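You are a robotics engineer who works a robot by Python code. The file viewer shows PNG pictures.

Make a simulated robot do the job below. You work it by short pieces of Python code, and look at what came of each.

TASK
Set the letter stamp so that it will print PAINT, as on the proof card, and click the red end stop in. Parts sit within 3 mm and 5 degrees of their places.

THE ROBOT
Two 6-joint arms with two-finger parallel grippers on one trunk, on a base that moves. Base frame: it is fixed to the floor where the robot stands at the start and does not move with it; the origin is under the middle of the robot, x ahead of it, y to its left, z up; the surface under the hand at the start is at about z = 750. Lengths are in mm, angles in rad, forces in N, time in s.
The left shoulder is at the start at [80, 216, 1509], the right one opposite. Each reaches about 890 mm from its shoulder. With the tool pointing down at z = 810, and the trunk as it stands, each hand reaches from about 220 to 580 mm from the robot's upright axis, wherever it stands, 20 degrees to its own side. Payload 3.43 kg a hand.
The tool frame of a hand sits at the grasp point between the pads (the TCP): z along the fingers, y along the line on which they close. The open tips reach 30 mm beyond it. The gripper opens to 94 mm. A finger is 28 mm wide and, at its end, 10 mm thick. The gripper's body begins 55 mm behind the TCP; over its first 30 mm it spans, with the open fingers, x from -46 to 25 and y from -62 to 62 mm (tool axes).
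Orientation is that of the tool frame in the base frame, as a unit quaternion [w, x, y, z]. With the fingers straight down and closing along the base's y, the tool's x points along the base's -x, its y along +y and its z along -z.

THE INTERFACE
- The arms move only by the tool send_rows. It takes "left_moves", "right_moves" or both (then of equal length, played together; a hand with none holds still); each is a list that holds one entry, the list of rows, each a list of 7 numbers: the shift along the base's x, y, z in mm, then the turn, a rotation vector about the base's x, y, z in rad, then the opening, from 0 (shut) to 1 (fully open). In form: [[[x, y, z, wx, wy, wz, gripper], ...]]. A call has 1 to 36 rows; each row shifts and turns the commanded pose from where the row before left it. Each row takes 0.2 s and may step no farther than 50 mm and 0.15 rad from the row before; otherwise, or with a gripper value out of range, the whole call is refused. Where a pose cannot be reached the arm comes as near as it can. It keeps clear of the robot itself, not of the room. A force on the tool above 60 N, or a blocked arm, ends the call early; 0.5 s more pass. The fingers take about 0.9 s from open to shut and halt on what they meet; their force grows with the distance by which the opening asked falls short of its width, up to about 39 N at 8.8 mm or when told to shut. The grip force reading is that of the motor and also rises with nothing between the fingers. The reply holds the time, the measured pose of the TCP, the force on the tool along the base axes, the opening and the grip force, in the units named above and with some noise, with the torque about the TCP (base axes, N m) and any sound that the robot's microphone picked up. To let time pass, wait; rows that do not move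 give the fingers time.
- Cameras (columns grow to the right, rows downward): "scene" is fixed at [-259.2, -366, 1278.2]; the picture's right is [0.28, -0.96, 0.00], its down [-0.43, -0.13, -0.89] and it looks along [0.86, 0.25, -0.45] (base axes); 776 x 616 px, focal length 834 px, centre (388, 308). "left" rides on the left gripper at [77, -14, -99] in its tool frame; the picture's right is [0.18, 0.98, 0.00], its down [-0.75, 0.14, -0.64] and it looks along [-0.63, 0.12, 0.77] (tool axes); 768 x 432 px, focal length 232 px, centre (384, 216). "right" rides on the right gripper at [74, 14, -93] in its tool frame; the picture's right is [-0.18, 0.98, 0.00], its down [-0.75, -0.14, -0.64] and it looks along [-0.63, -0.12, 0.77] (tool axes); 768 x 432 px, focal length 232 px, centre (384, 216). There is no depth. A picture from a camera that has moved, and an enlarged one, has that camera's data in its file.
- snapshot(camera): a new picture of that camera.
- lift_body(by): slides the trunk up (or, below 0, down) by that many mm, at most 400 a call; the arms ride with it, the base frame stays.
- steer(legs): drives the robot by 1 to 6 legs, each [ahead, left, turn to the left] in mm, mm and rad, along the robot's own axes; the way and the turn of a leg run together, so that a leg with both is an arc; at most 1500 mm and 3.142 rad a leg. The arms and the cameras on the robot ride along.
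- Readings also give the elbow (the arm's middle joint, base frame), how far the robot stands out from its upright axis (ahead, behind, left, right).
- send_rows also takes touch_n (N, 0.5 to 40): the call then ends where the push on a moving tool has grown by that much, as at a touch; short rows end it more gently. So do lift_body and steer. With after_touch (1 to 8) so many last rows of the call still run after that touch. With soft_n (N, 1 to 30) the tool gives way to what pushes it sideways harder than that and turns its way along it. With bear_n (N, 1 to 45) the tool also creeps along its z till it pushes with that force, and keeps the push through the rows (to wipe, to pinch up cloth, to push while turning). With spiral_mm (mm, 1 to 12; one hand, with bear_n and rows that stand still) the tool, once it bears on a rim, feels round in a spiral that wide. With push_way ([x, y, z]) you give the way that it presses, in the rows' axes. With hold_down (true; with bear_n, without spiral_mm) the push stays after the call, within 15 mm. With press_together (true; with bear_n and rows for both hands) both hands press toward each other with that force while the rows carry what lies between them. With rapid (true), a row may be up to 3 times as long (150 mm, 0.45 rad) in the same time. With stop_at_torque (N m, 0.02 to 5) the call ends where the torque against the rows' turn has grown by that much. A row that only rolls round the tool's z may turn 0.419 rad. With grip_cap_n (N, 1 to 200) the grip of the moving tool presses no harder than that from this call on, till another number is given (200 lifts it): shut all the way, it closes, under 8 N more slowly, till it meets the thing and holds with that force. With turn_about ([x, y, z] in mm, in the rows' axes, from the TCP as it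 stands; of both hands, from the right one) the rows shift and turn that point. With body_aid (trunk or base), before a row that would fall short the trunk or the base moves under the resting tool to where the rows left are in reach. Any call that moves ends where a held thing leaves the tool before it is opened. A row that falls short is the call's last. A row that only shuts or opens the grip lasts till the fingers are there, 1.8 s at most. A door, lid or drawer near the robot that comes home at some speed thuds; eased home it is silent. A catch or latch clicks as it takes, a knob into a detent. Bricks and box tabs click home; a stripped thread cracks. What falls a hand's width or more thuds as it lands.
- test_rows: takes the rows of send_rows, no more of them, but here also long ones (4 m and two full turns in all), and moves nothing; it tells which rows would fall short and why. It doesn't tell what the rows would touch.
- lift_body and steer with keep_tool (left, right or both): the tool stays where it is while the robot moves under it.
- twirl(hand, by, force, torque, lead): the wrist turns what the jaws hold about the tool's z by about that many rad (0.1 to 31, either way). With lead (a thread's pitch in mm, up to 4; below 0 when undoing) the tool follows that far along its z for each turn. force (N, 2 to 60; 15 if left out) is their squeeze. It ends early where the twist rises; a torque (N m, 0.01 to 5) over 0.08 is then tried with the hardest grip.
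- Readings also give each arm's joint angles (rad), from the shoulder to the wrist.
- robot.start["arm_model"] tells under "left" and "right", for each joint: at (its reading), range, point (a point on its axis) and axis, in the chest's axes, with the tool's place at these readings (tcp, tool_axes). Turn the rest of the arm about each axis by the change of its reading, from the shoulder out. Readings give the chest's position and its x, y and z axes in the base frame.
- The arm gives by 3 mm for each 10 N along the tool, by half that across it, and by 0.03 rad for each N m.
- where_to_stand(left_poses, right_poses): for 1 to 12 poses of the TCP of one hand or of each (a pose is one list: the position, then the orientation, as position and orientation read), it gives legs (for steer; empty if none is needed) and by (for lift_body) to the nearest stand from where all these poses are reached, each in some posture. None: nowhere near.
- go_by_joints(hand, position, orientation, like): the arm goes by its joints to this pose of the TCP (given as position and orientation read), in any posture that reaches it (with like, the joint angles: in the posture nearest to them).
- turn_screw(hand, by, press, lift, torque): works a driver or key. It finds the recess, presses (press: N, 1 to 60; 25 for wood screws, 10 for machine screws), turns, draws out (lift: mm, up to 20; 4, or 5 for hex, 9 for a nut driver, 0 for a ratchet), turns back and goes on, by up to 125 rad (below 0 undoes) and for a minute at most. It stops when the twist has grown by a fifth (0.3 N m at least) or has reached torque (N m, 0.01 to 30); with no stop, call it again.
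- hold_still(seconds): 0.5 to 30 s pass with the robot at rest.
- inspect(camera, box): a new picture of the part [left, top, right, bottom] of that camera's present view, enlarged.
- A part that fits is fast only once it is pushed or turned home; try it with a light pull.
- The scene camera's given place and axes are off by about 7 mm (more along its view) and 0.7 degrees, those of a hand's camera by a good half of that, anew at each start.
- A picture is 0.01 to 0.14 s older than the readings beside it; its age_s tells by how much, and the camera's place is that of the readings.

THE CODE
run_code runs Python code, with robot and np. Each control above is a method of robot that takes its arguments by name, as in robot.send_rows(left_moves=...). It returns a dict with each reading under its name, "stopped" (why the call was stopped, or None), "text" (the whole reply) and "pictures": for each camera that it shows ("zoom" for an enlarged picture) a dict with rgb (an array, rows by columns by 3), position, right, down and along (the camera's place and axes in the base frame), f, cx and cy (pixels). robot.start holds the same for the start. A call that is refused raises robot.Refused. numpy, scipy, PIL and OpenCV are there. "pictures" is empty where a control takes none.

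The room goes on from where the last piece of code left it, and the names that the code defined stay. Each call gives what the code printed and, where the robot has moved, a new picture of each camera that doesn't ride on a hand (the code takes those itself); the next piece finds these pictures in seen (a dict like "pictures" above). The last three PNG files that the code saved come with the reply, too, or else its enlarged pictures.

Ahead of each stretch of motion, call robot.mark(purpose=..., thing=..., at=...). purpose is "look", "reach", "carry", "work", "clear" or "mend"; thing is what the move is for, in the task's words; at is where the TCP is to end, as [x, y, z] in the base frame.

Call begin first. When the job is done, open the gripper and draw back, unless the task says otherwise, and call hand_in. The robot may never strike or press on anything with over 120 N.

Request:
begin()

```text
The code runs in /workdir/runs/start0.
time: 0.0
left_position: [555.6, 114.1, 1077.8]
left_orientation: [0.0, 0.0, 1.0, 0.001]
left_contact_force: [-0.4, 0.6, 0.2]
left_moment: [-0.01, -0.01, 0.05]
left_grip_width: 93.9
left_finger_force: 0.0
left_joint angles: [-0.211, 0.414, 0.0, 1.566, 0.0, -1.979, 0.211]
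left_elbow: [253.9, 181.1, 1192.5]
right_position: [509.7, -400.3, 1045.9]
right_orientation: [0.0, 0.0, 1.0, 0.0]
right_contact_force: [0.1, 0.4, 0.4]
right_moment: [0.0, 0.02, 0.0]
right_grip_width: 94.3
right_finger_force: 0.1
right_joint angles: [0.408, 0.342, 0.0, 1.573, 0.0, -1.915, -0.408]
right_elbow: [225.0, -278.1, 1180.9]
trunk travel left (down, up): [-840.0, 0.0]
robot x, y, heading: [1.1, -3.7, -0.002]
stands out: [601.0, 332.0, 304.0, 463.0]
chest position: [0.3, -0.4, 1508.1]
chest axes: [[1.0, 0.0, -0.0003], [0.0, 1.0, 0.0001], [0.0003, -0.0001, 1.0]]
at 0 s; pictures: scene
```

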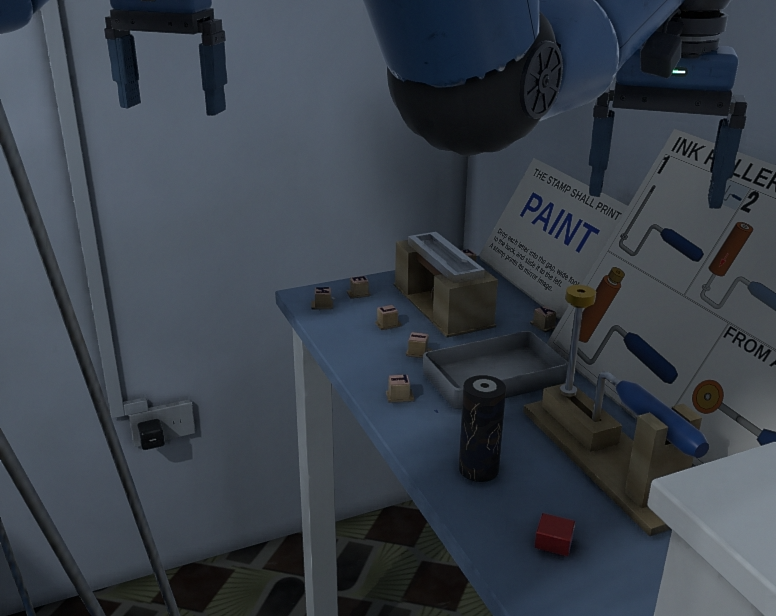

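```python
from PIL import Image
import cv2
def save(p,name,gain=1.0,scale=1):
    a=np.clip(p['rgb'].astype(float)*gain,0,255).astype(np.uint8)
    im=Image.fromarray(a)
    if scale!=1: im=im.resize((int(im.width*scale),int(im.height*scale)),Image.LANCZOS)
    im.save(name)
L0=robot.snapshot(camera='left')['pictures']['left']
R0=robot.snapshot(camera='right')['pictures']['right']
save(L0,'l0.png',1.5,2);save(R0,'r0.png',1.5,2)
z=robot.inspect(camera='scene',box=[470,150,650,310])
print(z['text'])
save(z['pictures']['zoom'],'z0.png',1.8)
for p in (L0,R0):print({k:v for k,v in p.items() if k!='rgb'})
print(robot.start.keys()); print(robot.start['arm_model'])
```

```text
3.85 times; it has an f, cx and cy of its own
{'position': array([ 478.1,   99.1, 1178.6]), 'right': array([-0.1839,  0.9829, -0.0015]), 'down': array([0.7533, 0.1419, 0.6422]), 'along': array([ 0.6316,  0.117 , -0.7664]), 'f': 232.1, 'cx': 384.0, 'cy': 216.0, 'age_s': 0.024}
{'position': array([ 436.8, -387.4, 1138.2]), 'right': array([1.832e-01, 9.831e-01, 3.000e-04]), 'down': array([ 0.7535, -0.1406,  0.6421]), 'along': array([ 0.6313, -0.1173, -0.7666]), 'f': 232.1, 'cx': 384.0, 'cy': 216.0, 'age_s': 0.04}
dict_keys(['stopped', 'text', 'time', 'left_position', 'left_orientation', 'left_contact_force', 'left_moment', 'left_grip_width', 'left_finger_force', 'left_joint angles', 'left_elbow', 'right_position', 'right_orientation', 'right_contact_force', 'right_moment', 'right_grip_width', 'right_finger_force', 'right_joint angles', 'right_elbow', 'trunk travel left (down, up)', 'robot x, y, heading', 'stands out', 'chest position', 'chest axes', 'pictures', 'arm_model'])
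{'left': {'at': [-0.21084, 0.41294, 0.0, 1.56556, 0.0, -1.97851, 0.21084], 'range': [[-1.8675, 1.8675], [-1.15192, 2.16421], [0.0, 0.0], [0.03491, 2.56563], [-2.86234, 2.86234], [-2.00713, 2.00713], [-3.00197, 3.00197]], 'point': [[79.6, 215.7, 102.1], [79.6, 215.7, 0.2], [122.3, 206.6, -99.4], [255.1, 178.2, -316.9], [360.6, 155.6, -310.5], [554.5, 114.1, -224.9], [554.5, 114.1, -294.9]], 'axis': [[-0.0003, 0.0001, 1.0], [-0.2093, -0.9779, 0.0], [0.0, 0.0, 0.0], [-0.2093, -0.9779, 0.0], [-0.8976, 0.1921, -0.3967], [-0.2093, -0.9779, 0.0], [-0.0003, 0.0, 1.0]], 'slides': [False, False, False, False, False, False, False], 'tcp': [554.5, 114.1, -429.9], 'tool_axes': [[-1.0, 0.0, -0.0003], [0.0, 1.0, 0.0], [0.0003, 0.0, -1.0]]}, 'right': {'at': [0.40823, 0.34139, 0.0, 1.57272, 0.0, -1.91428, -0.40823], 'range': [[-1.8675, 1.8675], [-1.15192, 2.16421], [0.0, 0.0], [0.03491, 2.56563], [-2.86234, 2.86234], [-2.00713, 2.00713], [-3.00197, 3.00197]], 'point': [[79.6, -215.5, 102.1], [79.6, -215.5, 0.2], [113.1, -230.0, -102.2], [223.1, -277.6, -328.8], [322.4, -320.5, -329.4], [509.0, -401.3, -256.7], [509.0, -401.3, -326.7]], 'axis': [[0.0003, -0.0001, -1.0], [-0.397, -0.9178, 0.0], [0.0, 0.0, 0.0], [-0.397, -0.9178, 0.0], [0.8641, -0.3738, 0.3369], [-0.397, -0.9178, 0.0], [0.0002, -0.0001, -1.0]], 'slides': [False, False, False, False, False, False, False], 'tcp': [509.0, -401.3, -461.7], 'tool_axes': [[-1.0, 0.0001, -0.0002], [0.0001, 1.0, -0.0001], [0.0002, -0.0001, -1.0]]}}
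at 0 s; pictures: l0.png, r0.png, z0.png
```

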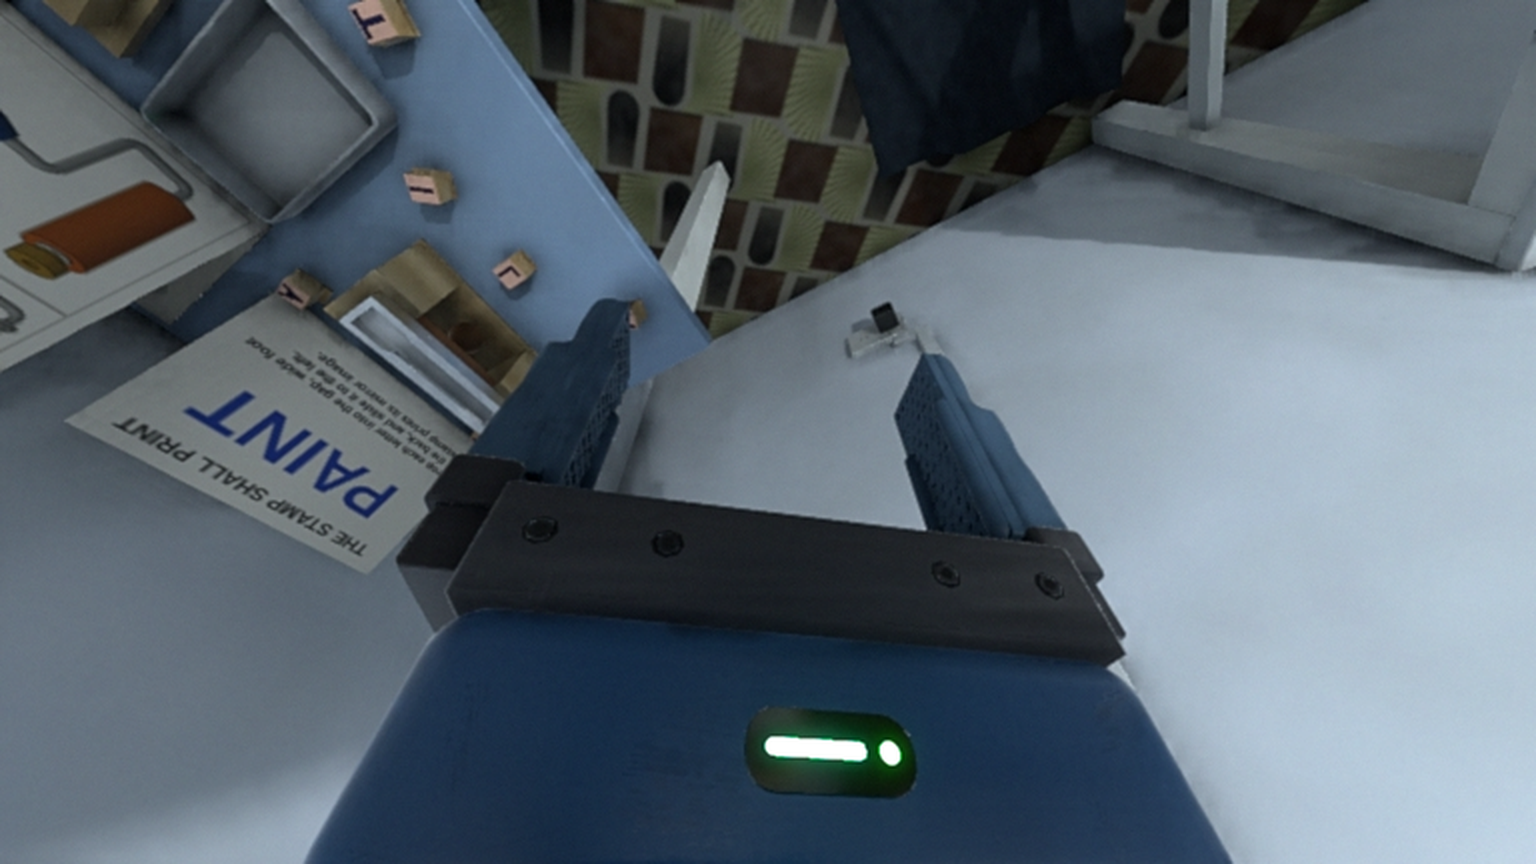

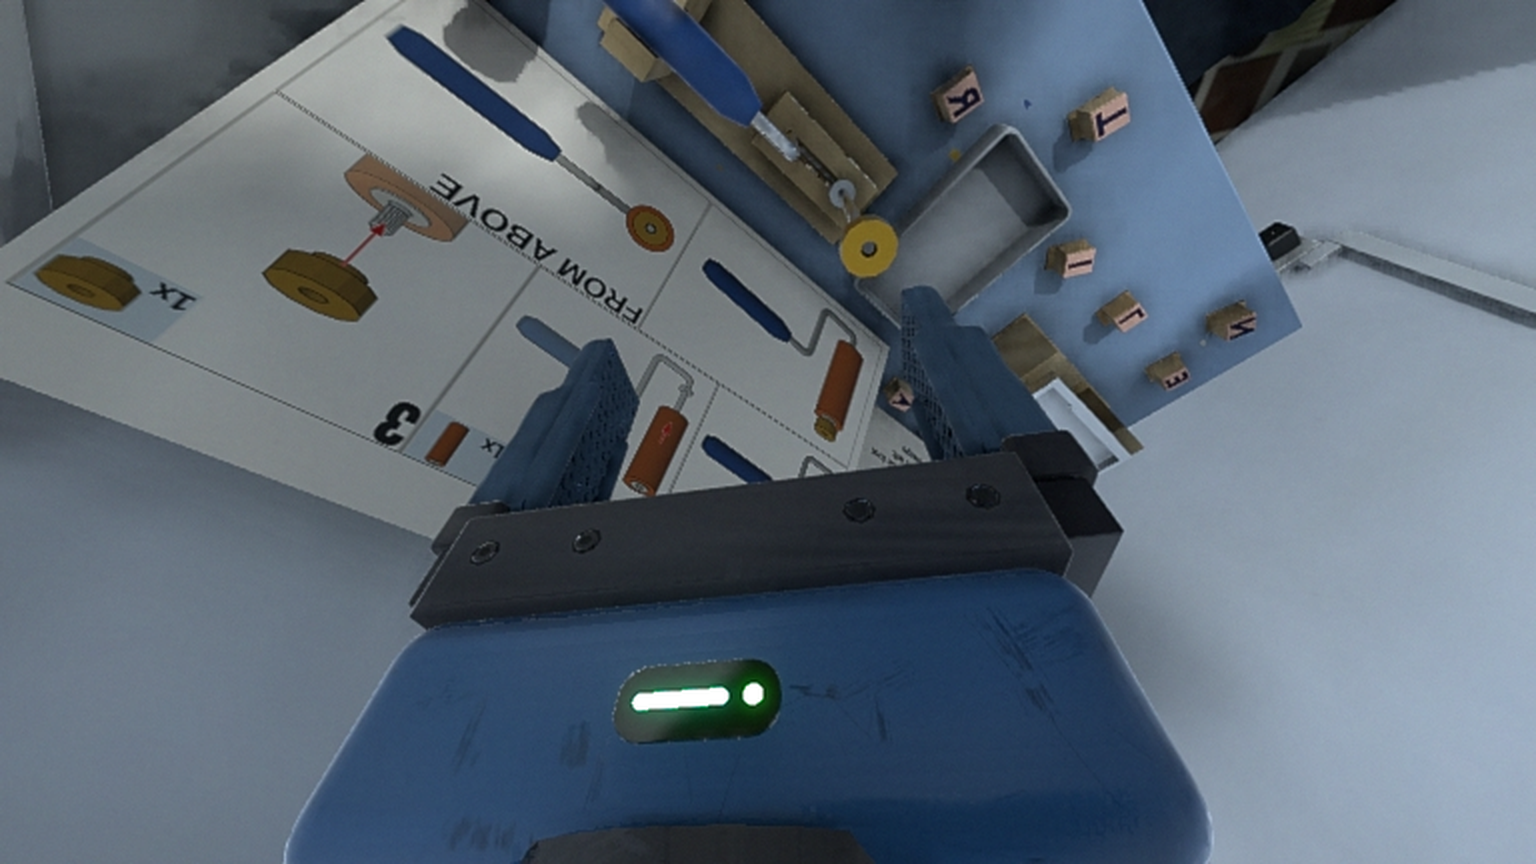

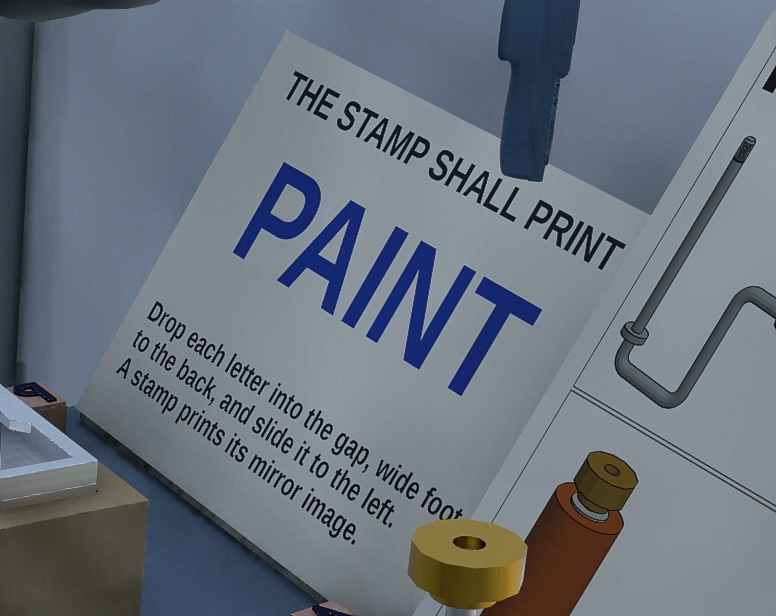

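```python
def zoom(cam,box,name,gain=1.8,scale=1):
    z=robot.inspect(camera=cam,box=box)['pictures']['zoom']; save(z,name,gain,scale); return z
Z1=zoom('scene',[385,220,515,340],'z1.png',1.8,1.5)
Z2=zoom('scene',[300,260,440,370],'z2.png',1.8,1.5)
Z3=zoom('left',[130,110,290,230],'z3.png',1.6,2)
S0=robot.start['pictures']['scene']
print({k:v for k,v in S0.items() if k!='rgb'})
for z in (Z1,Z2,Z3):print(z['rgb'].shape,z['f'],z['cx'],z['cy'])
```

```text
{'position': array([-259.2, -366. , 1278.2]), 'right': array([ 0.2811, -0.9597,  0.    ]), 'down': array([-0.4328, -0.1268, -0.8925]), 'along': array([ 0.8565,  0.2509, -0.451 ]), 'f': 834.2, 'cx': 388.0, 'cy': 308.0, 'age_s': 0.052}
(616, 776, 3) 4282.2 69.7 451.7
(616, 776, 3) 4623.8 487.8 269.2
(432, 768, 3) 835.6 1010.4 381.6
at 0 s; pictures: z1.png, z2.png, z3.png
```

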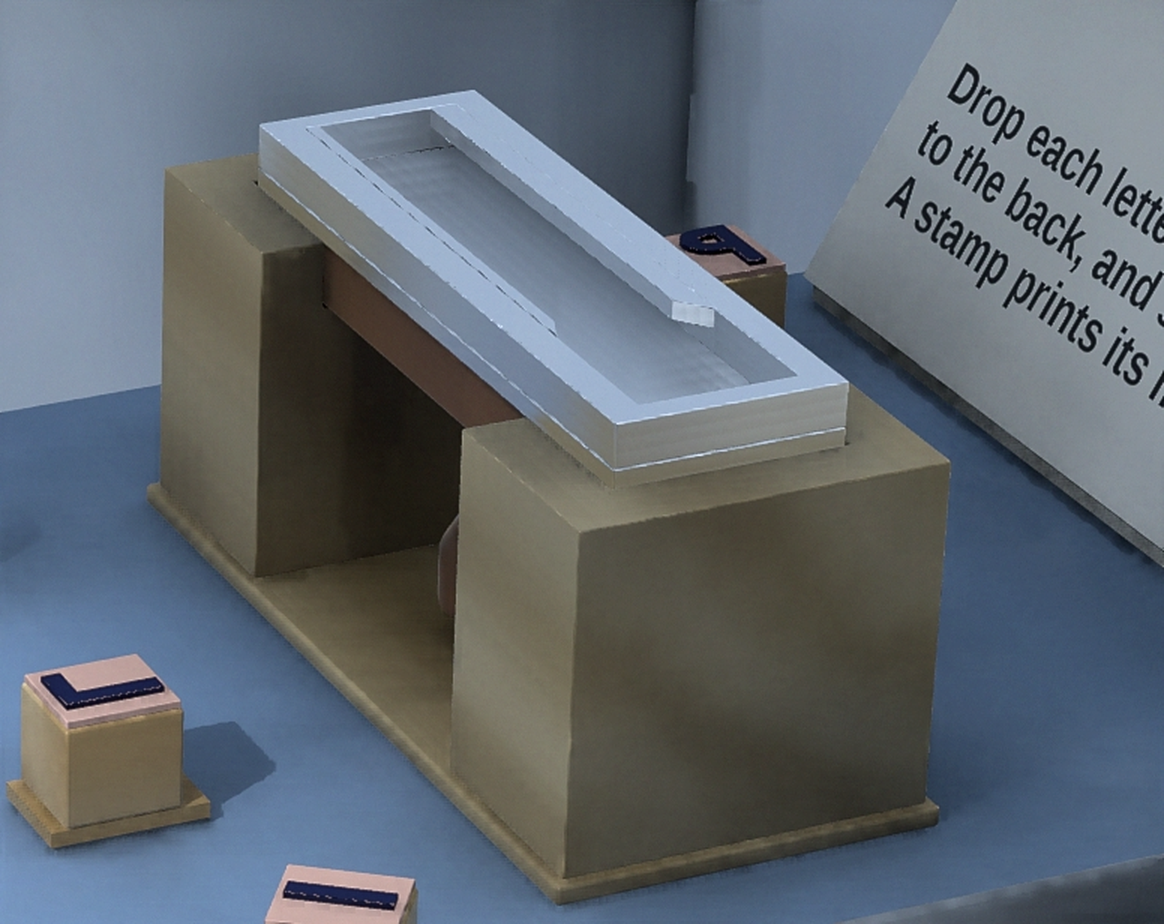

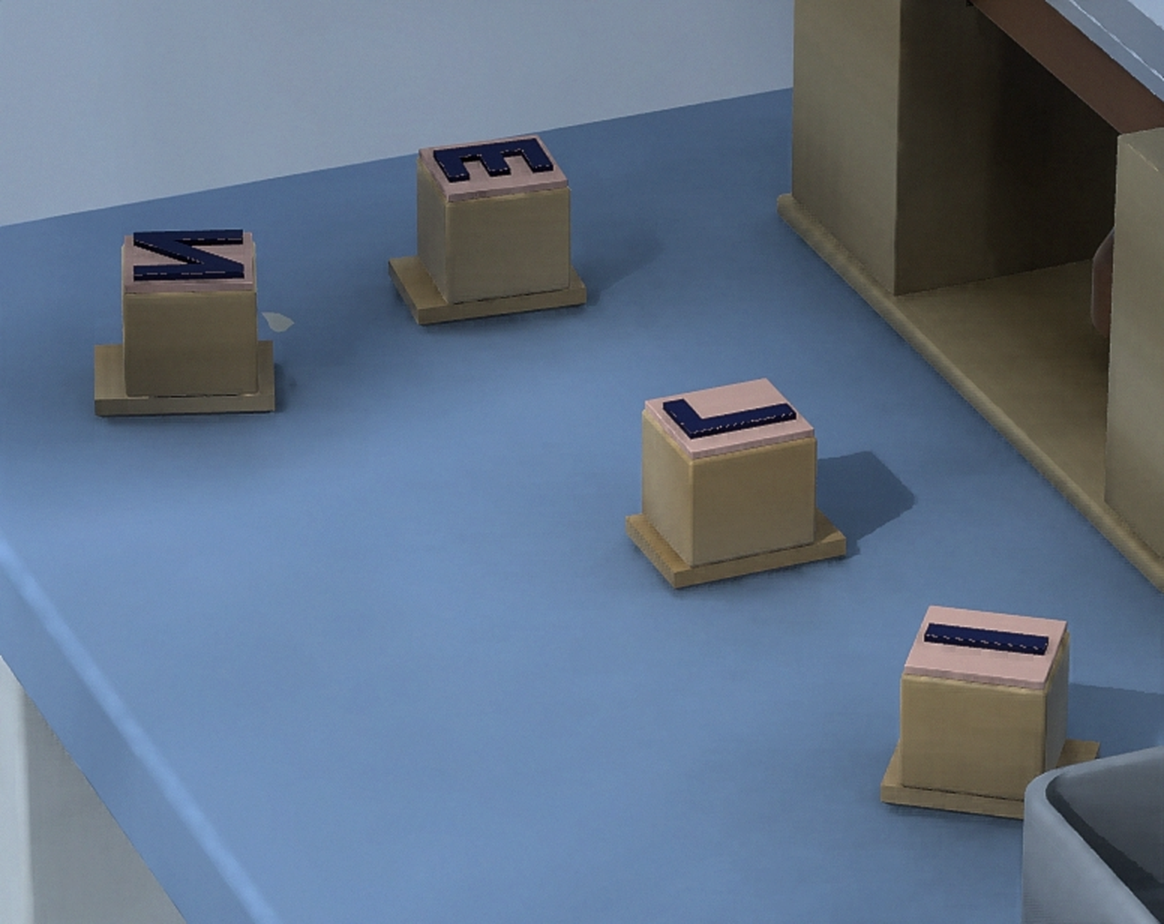

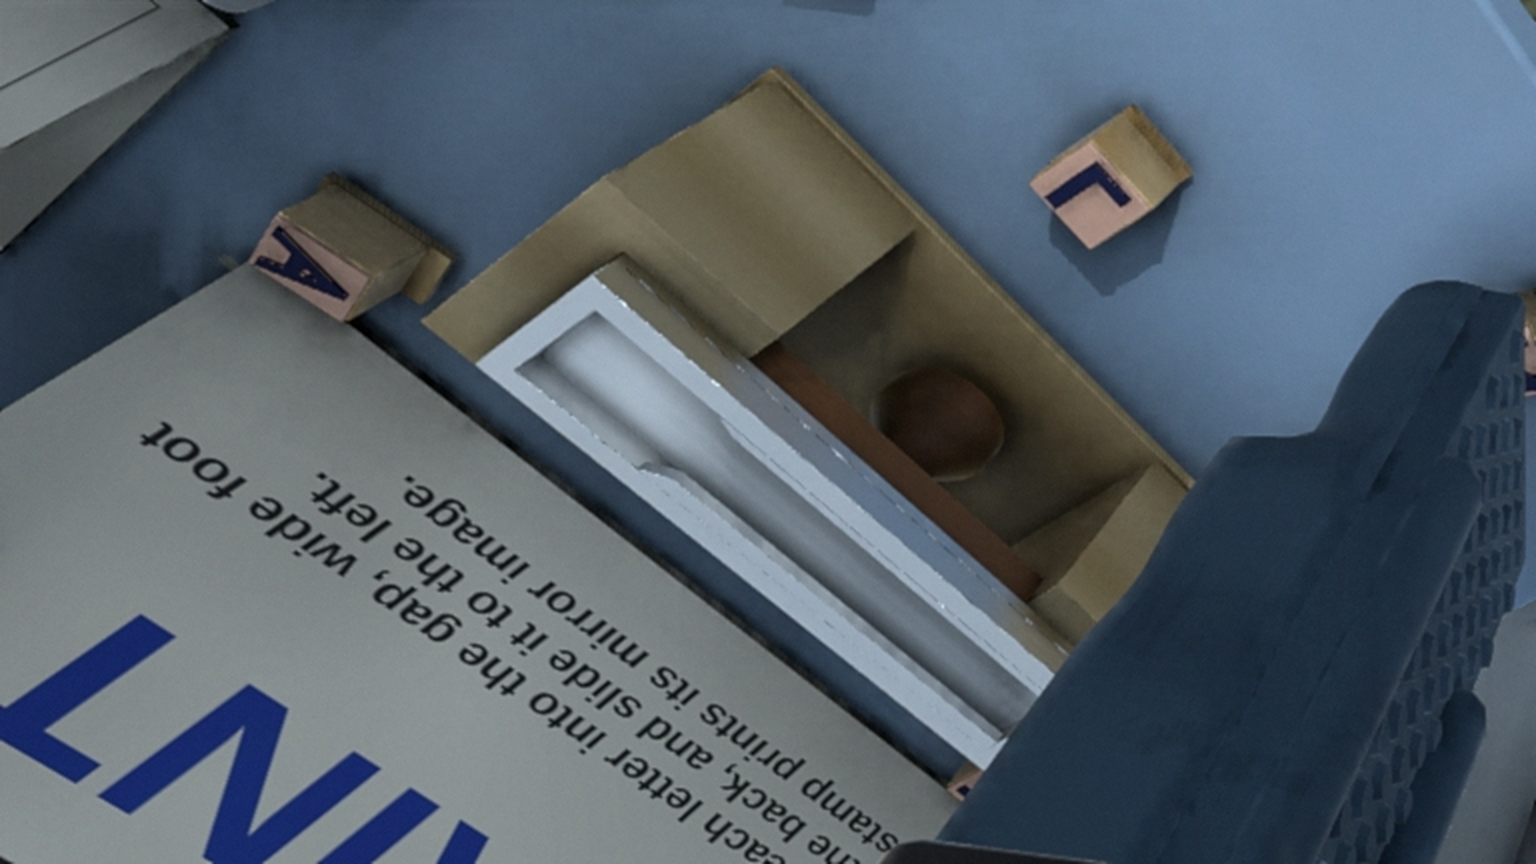

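```python
Z4=zoom('scene',[500,490,610,580],'z4.png',1.8,1.5)
Z5=zoom('scene',[360,320,470,410],'z5.png',1.8,1.5)
Z6=zoom('scene',[480,270,600,360],'z6.png',1.8,1.5)
for z in (Z4,Z5,Z6):print(z['rgb'].shape,z['f'],z['cx'],z['cy'])
```

```text
(616, 776, 3) 5709.6 -755.0 -1245.7
(616, 776, 3) 5709.6 203.2 -82.1
(616, 776, 3) 5394.5 -594.9 262.7
at 0 s; pictures: z4.png, z5.png, z6.png
```

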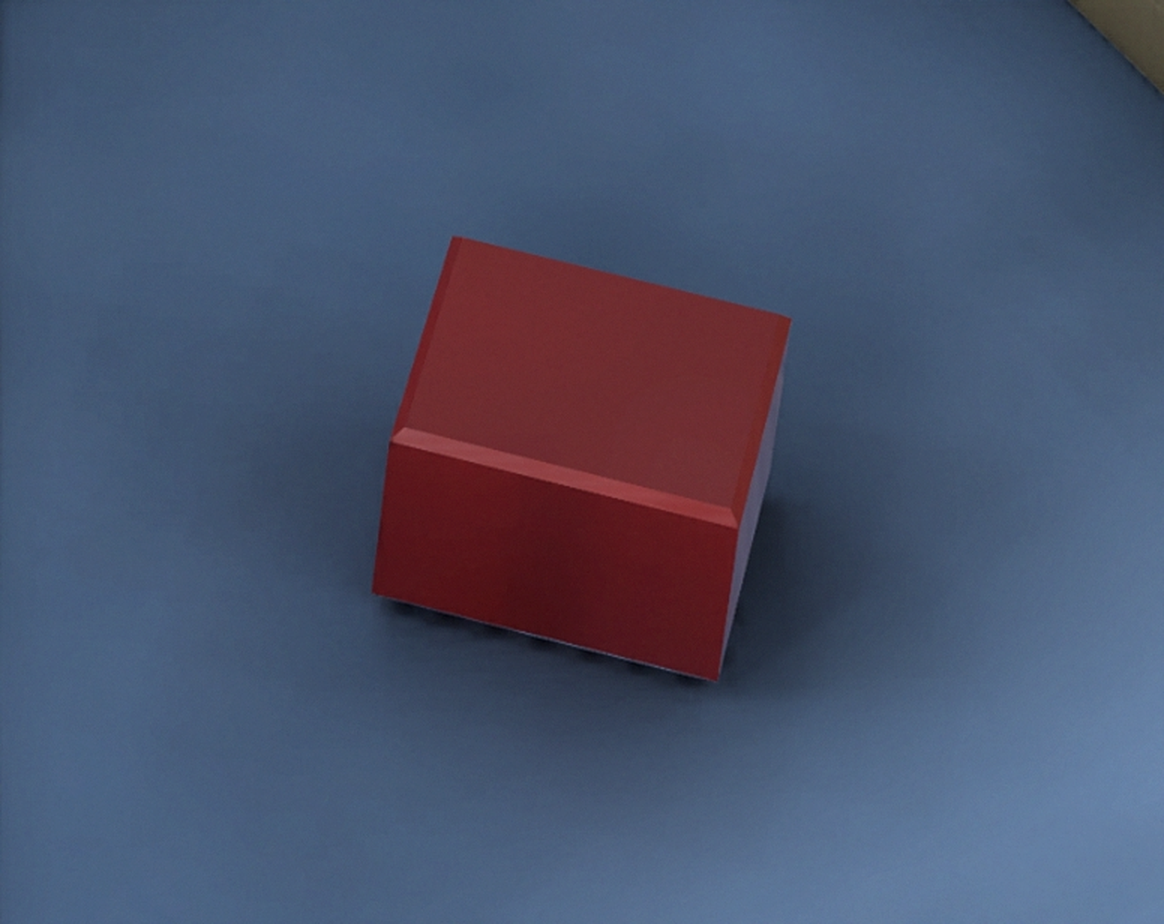

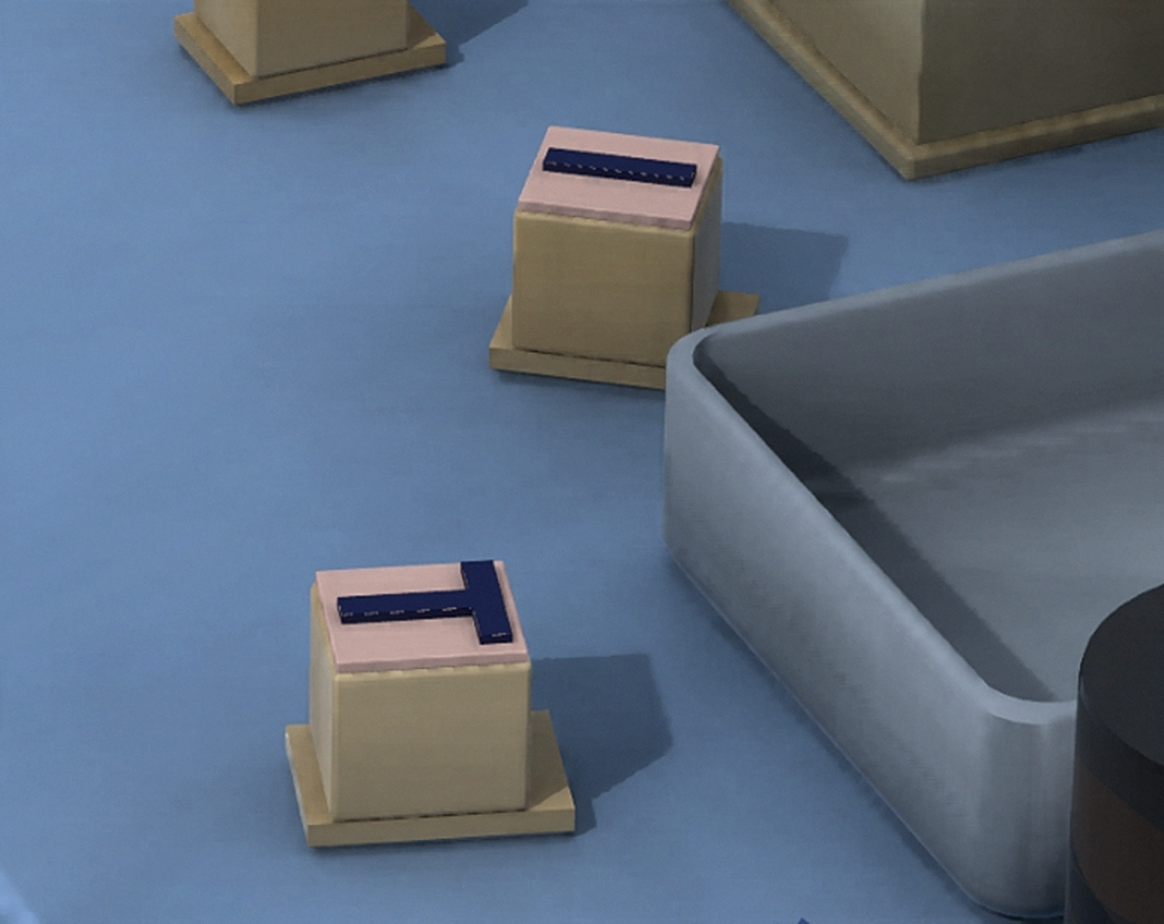

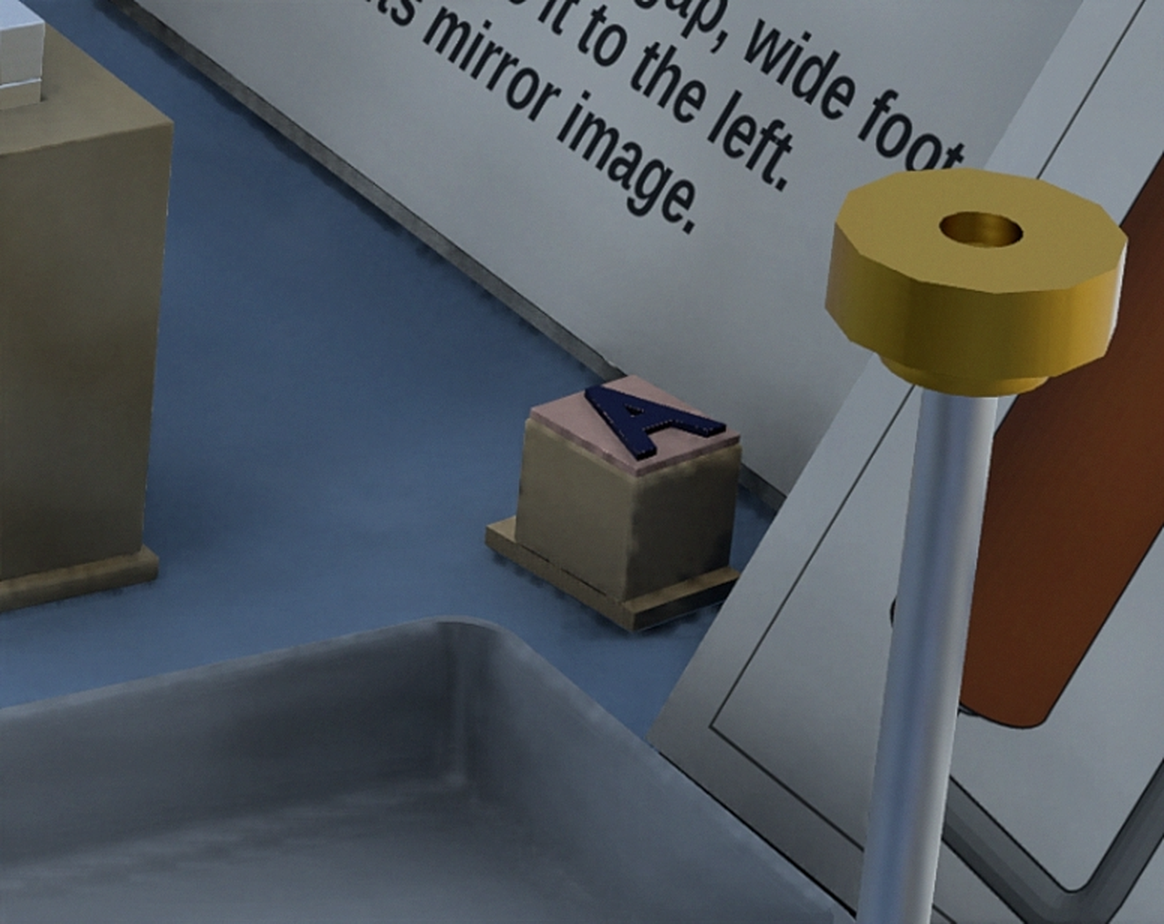

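```python
Z7=zoom('right',[520,110,660,210],'z7.png',1.6,2)
Z8=zoom('right',[450,20,590,100],'z8.png',1.6,2)
Z9=zoom('left',[140,0,290,110],'z9.png',1.6,2)
for z in (Z7,Z8,Z9):print(z['rgb'].shape,z['f'],z['cx'],z['cy'])
```

```text
(432, 768, 3) 1002.8 -505.9 457.9
(432, 768, 3) 1253.5 -350.4 1058.4
(432, 768, 3) 911.6 1047.7 848.3
at 0 s; pictures: z7.png, z8.png, z9.png
```

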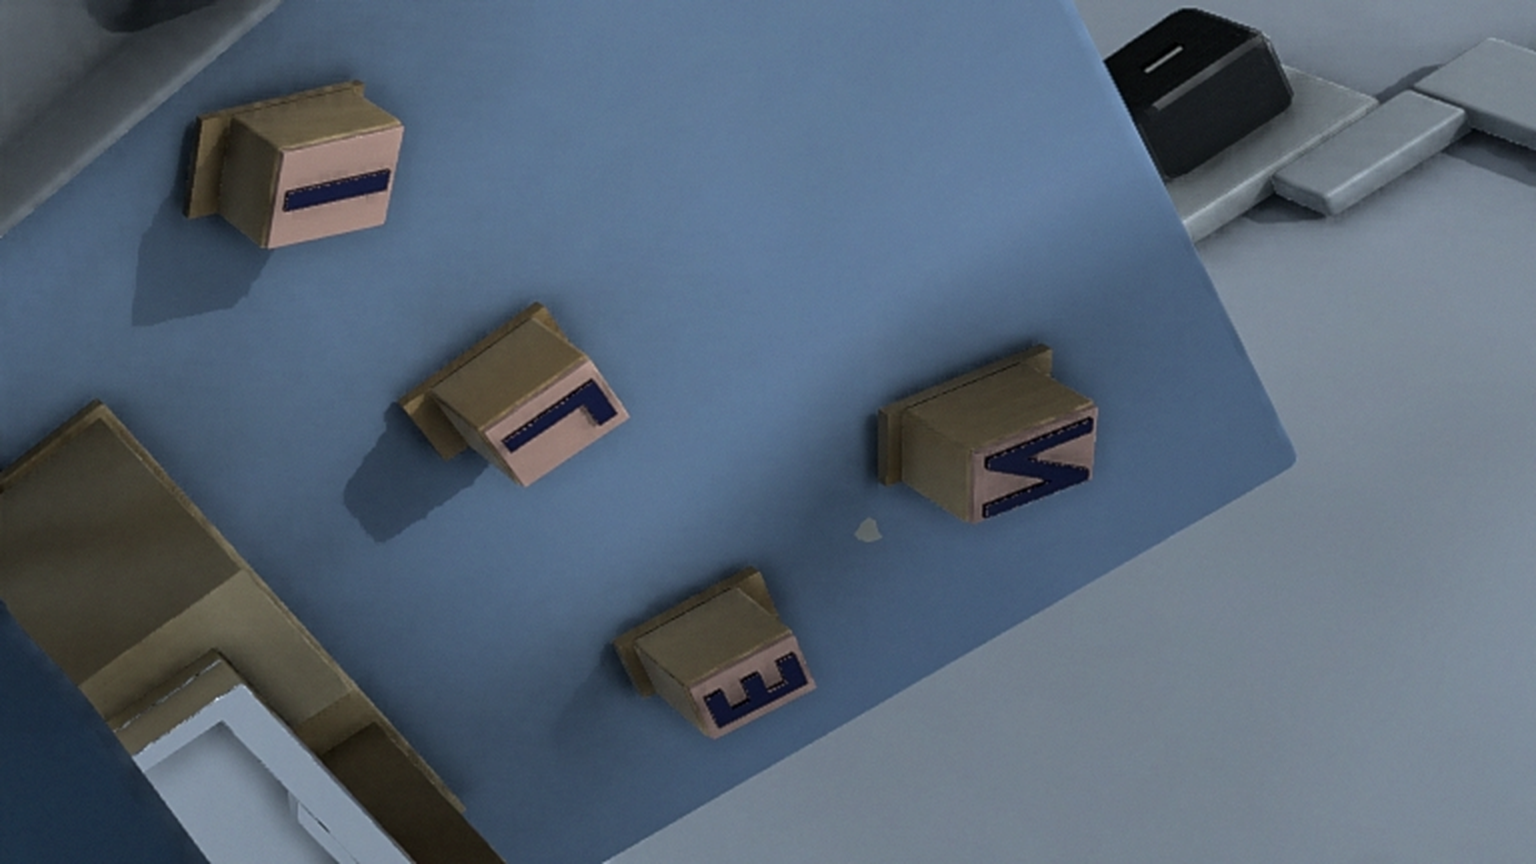

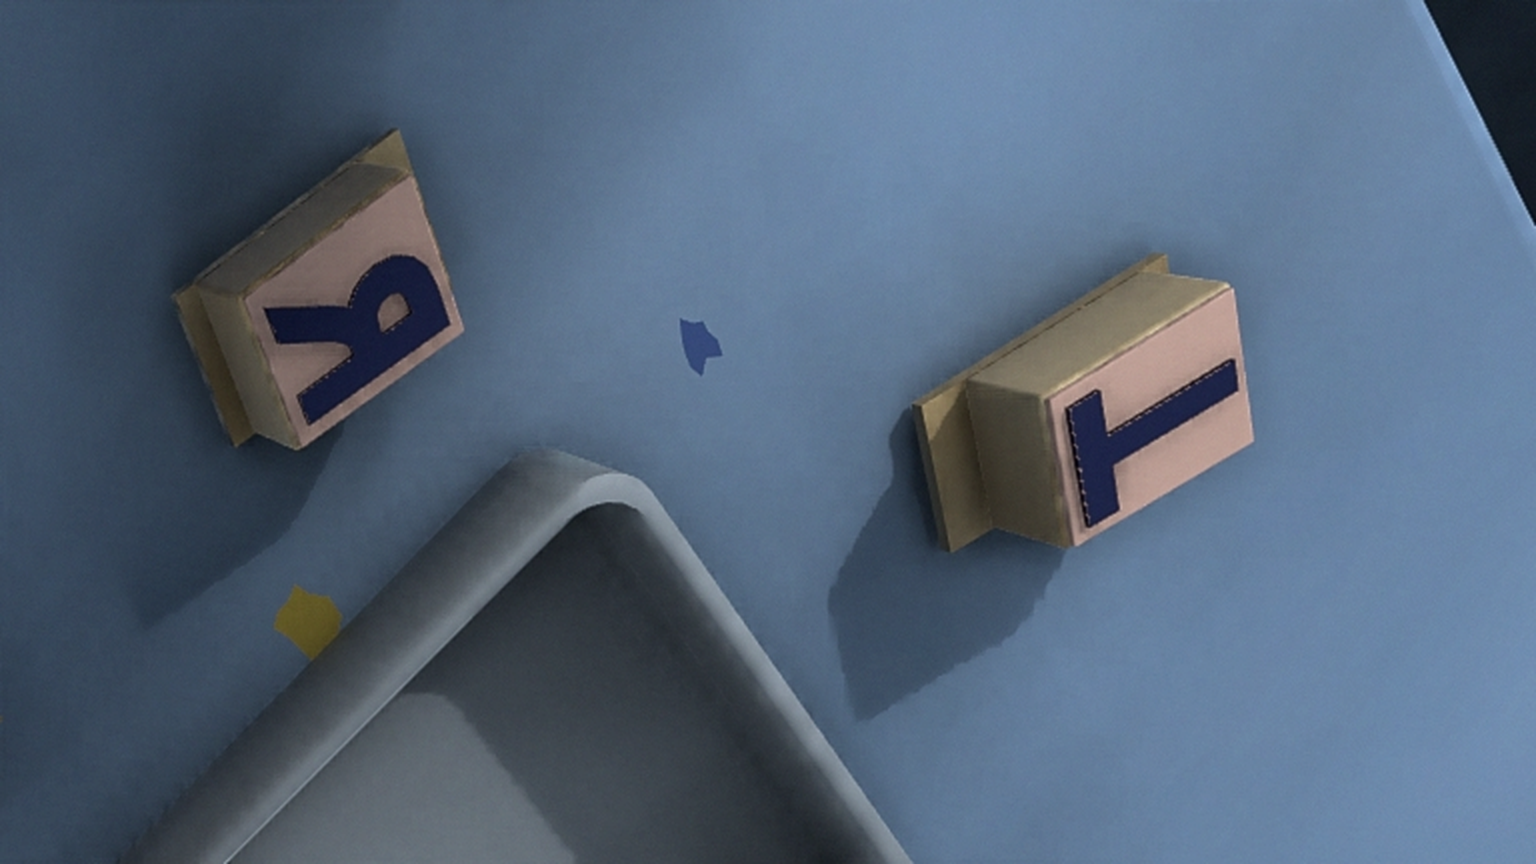

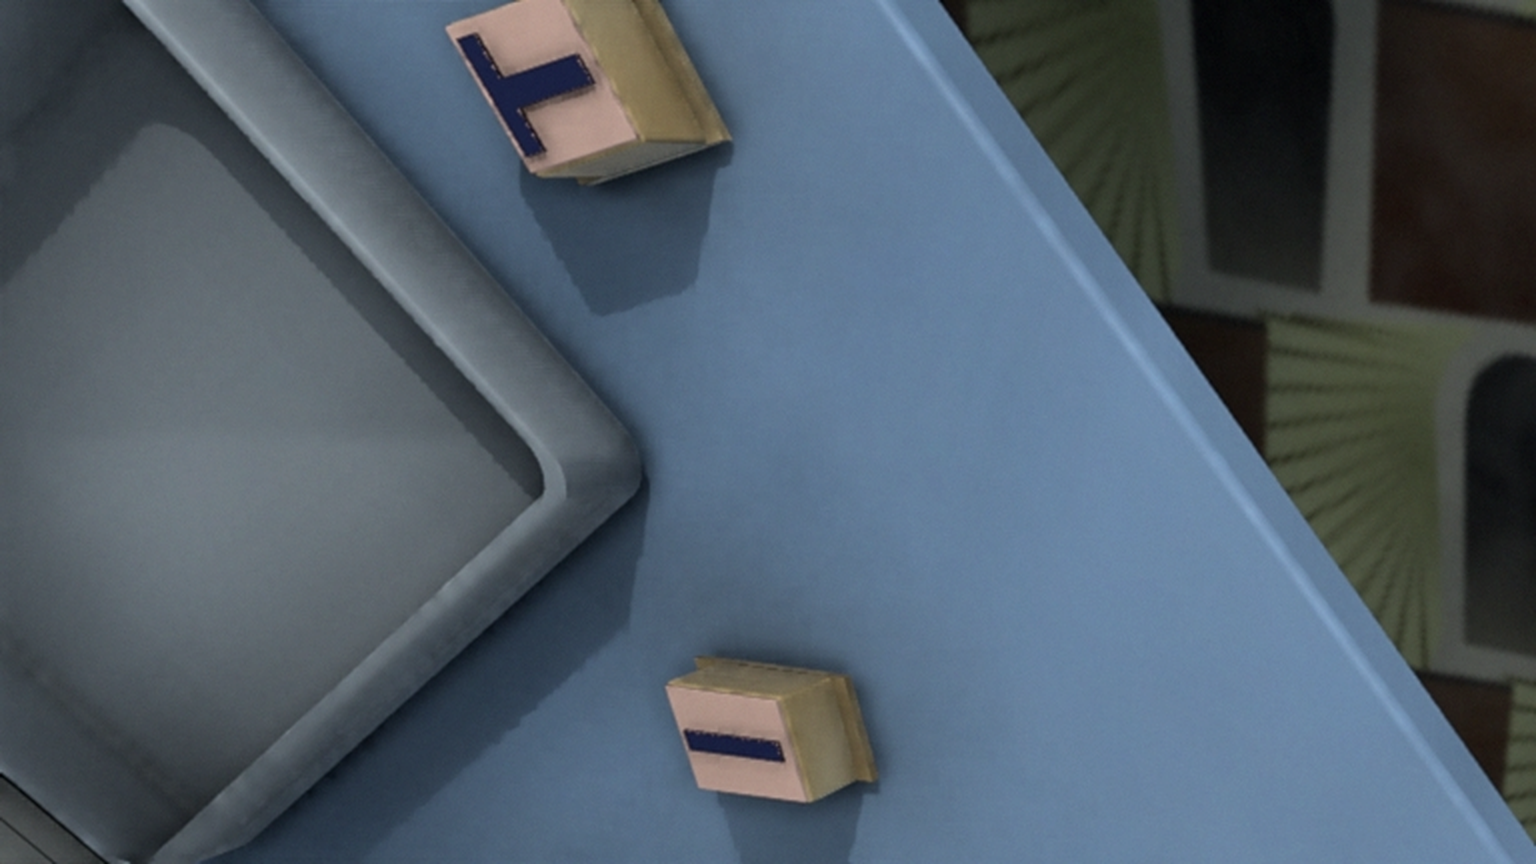

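```python
def ray(p,u,v,s=1):
    u=u/s; v=v/s
    d=p['along']+p['right']*(u-p['cx'])/p['f']+p['down']*(v-p['cy'])/p['f']
    return np.array(p['position'],float),d/np.linalg.norm(d)
def onz(p,u,v,z,s=1):
    o,d=ray(p,u,v,s); return o+d*(z-o[2])/d[2]
def proj(p,X,s=1):
    d=np.array(X,float)-p['position']; w=d@p['along']
    return np.stack([(p['cx']+p['f']*(d@p['right'])/w)*s,(p['cy']+p['f']*(d@p['down'])/w)*s],-1)
def tri(rs):
    A=np.zeros((3,3));b=np.zeros(3)
    for o,d in rs:
        M=np.eye(3)-np.outer(d,d);A+=M;b+=M@o
    X=np.linalg.solve(A,b)
    return X,[round(float(np.linalg.norm(np.cross(X-o,d))),1) for o,d in rs]
np.set_printoptions(precision=2,suppress=True,linewidth=150)
# name: list of (pic,u,v,s)
obs={
'st_front_near':[(Z1,615,424,1.5),(Z3,593,274,2),(Z7,243,684,2)],
'st_back_near':[(Z1,848,383,1.5),(Z3,476,364,2),(Z7,134,759,2)],
'base_front_near':[(Z1,556,893,1.5),(Z3,775,69,2),(Z7,100,403,2)],
'I_a':[(Z5,518,204,1.5),(Z9,779,700,2),(Z7,402,127,2)],
'I_b':[(Z5,690,221,1.5),(Z9,667,687,2),(Z7,284,152,2)],
'I_c':[(Z5,719,146,1.5),(Z9,701,788,2),(Z7,271,247,2)],
'I_d':[(Z5,549,126,1.5),(Z9,808,802,2),(Z7,385,223,2)],
'T_b':[(Z5,525,653,1.5),(Z9,446,26,2),(Z8,1053,402,2)],
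'T_c':[(Z5,503,561,1.5),(Z9,535,174,2),(Z8,1077,545,2)],
'T_d':[(Z5,316,572,1.5),(Z9,636,138,2),(Z8,1254,440,2)],
'T_a':[(Z5,337,665,1.5),(Z8,1234,290,2)],
'L_a':[(Z2,693,453,1.5),(Z3,1090,140,2),(Z7,591,360,2)],
'L_b':[(Z2,813,428,1.5),(Z3,1031,183,2),(Z7,485,432,2)],
'L_c':[(Z2,767,379,1.5),(Z3,1090,249,2),(Z7,526,486,2)],
'L_d':[(Z2,645,401,1.5),(Z3,1146,207,2),(Z7,629,416,2)],
'N_a':[(Z2,125,286,1.5),(Z7,1097,407,2)],
'N_b':[(Z2,254,283,1.5),(Z7,977,452,2)],
'T_foot_b':[(Z5,574,809,1.5),(Z8,918,405,2)],
'T_foot_c':[(Z5,548,711,1.5),(Z8,951,552,2)],
'T_foot_d':[(Z5,286,727,1.5),(Z9,722,141,2)],
}
for k,v in obs.items():
    print(k,*tri([ray(*o) for o in v]), (tri([ray(*o) for o in v[1:]]) if len(v)>2 else ''))
```

```text
st_front_near [ 687.64 -183.86  828.73] [12.4, 1.9, 12.5] (array([ 691.61, -190.14,  816.43]), [2.1, 2.1])
st_back_near [ 704.21 -211.02  834.89] [7.9, 6.3, 12.6] (array([ 705.92, -211.64,  826.9 ]), [8.5, 8.5])
base_front_near [ 666.79 -181.69  752.51] [11.8, 1.9, 12.4] (array([ 670.75, -188.01,  738.38]), [1.6, 1.6])
I_a [ 607.7  -146.71  772.51] [12.0, 2.0, 12.2] (array([ 610.04, -152.58,  759.12]), [0.5, 0.5])
I_b [ 608.55 -167.56  773.35] [11.6, 1.8, 12.0] (array([ 610.89, -173.65,  760.23]), [1.0, 1.0])
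I_c [ 626.95 -166.3   773.63] [11.5, 1.9, 11.9] (array([ 629.67, -172.19,  760.55]), [1.2, 1.2])
I_d [ 626.17 -145.53  773.15] [12.0, 1.8, 12.3] (array([ 628.95, -151.3 ,  759.65]), [1.0, 1.0])
T_b [ 512.05 -173.01  773.16] [10.6, 2.2, 11.0] (array([ 512.17, -179.1 ,  761.51]), [0.9, 0.9])
T_c [ 529.32 -165.69  772.92] [10.9, 2.2, 11.3] (array([ 529.77, -171.63,  760.61]), [0.3, 0.3])
T_d [ 521.24 -146.74  772.85] [11.3, 2.0, 11.5] (array([ 521.55, -152.66,  760.54]), [0.6, 0.6])
T_a [ 505.05 -154.76  773.41] [11.0, 11.0] 
L_a [662.81 -97.73 772.8 ] [12.9, 2.0, 12.8] (array([ 666.61, -102.71,  758.39]), [0.9, 0.9])
L_b [ 675.93 -113.69  773.01] [13.0, 1.8, 13.1] (array([ 680.12, -119.03,  758.47]), [1.4, 1.4])
L_c [ 690.67 -101.93  772.95] [13.0, 1.4, 13.1] (array([ 695.16, -107.02,  758.61]), [1.7, 1.7])
L_d [677.1  -86.14 773.17] [13.4, 1.6, 13.3] (array([681.38, -91.23, 758.61]), [1.2, 1.2])
N_a [696.25   9.3  770.49] [14.1, 14.1] 
N_b [701.71 -11.46 771.63] [14.0, 14.0] 
T_foot_b [ 513.59 -179.93  754.76] [10.9, 10.9] 
T_foot_c [ 531.59 -172.08  754.95] [10.9, 10.9] 
T_foot_d [ 518.25 -136.42  762.47] [0.4, 0.4]
at 0 s; pictures: none, as the robot has not moved
```

```python
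ZA=zoom('scene',[95,10,240,125],'za.png',2.0,1.5)
ZB=zoom('scene',[580,85,755,220],'zb.png',2.0,1.5)
def ortho(p,z,x0,x1,y0,y1,res):
    # up = +x, left = +y
    xs=np.arange(x1,x0,-res); ys=np.arange(y1,y0,-res)
    X,Y=np.meshgrid(xs,ys,indexing='ij')
    P=np.stack([X,Y,np.full_like(X,z)],-1)
    uv=proj(p,P); w=(P-p['position'])@p['along']
    uv[w<=1]=-1000
    return cv2.remap(p['rgb'],(uv[...,0]-0.5).astype(np.float32),(uv[...,1]-0.5).astype(np.float32),cv2.INTER_LINEAR)
def grid(im,x0,x1,y0,y1,res,step,gain=1.7):
    im=np.clip(im*gain,0,255).astype(np.uint8).copy()
    for x in np.arange(np.ceil(x0/step)*step,x1,step):
        r=int((x1-x)/res); cv2.line(im,(0,r),(im.shape[1],r),(255,255,0),1); cv2.putText(im,str(int(x)),(2,r-2),0,0.4,(255,255,0))
    for y in np.arange(np.ceil(y0/step)*step,y1,step):
        c=int((y1-y)/res); cv2.line(im,(c,0),(c,im.shape[0]),(255,255,0),1); cv2.putText(im,str(int(y)),(c+2,12),0,0.4,(255,255,0))
    return im
a=(-200.,1000.,-800.,300.,1.2)
Image.fromarray(grid(ortho(S0,750,*a),*a,100)).save('o.png')
```

```text
at 0 s; pictures: za.png, zb.png, o.png
```

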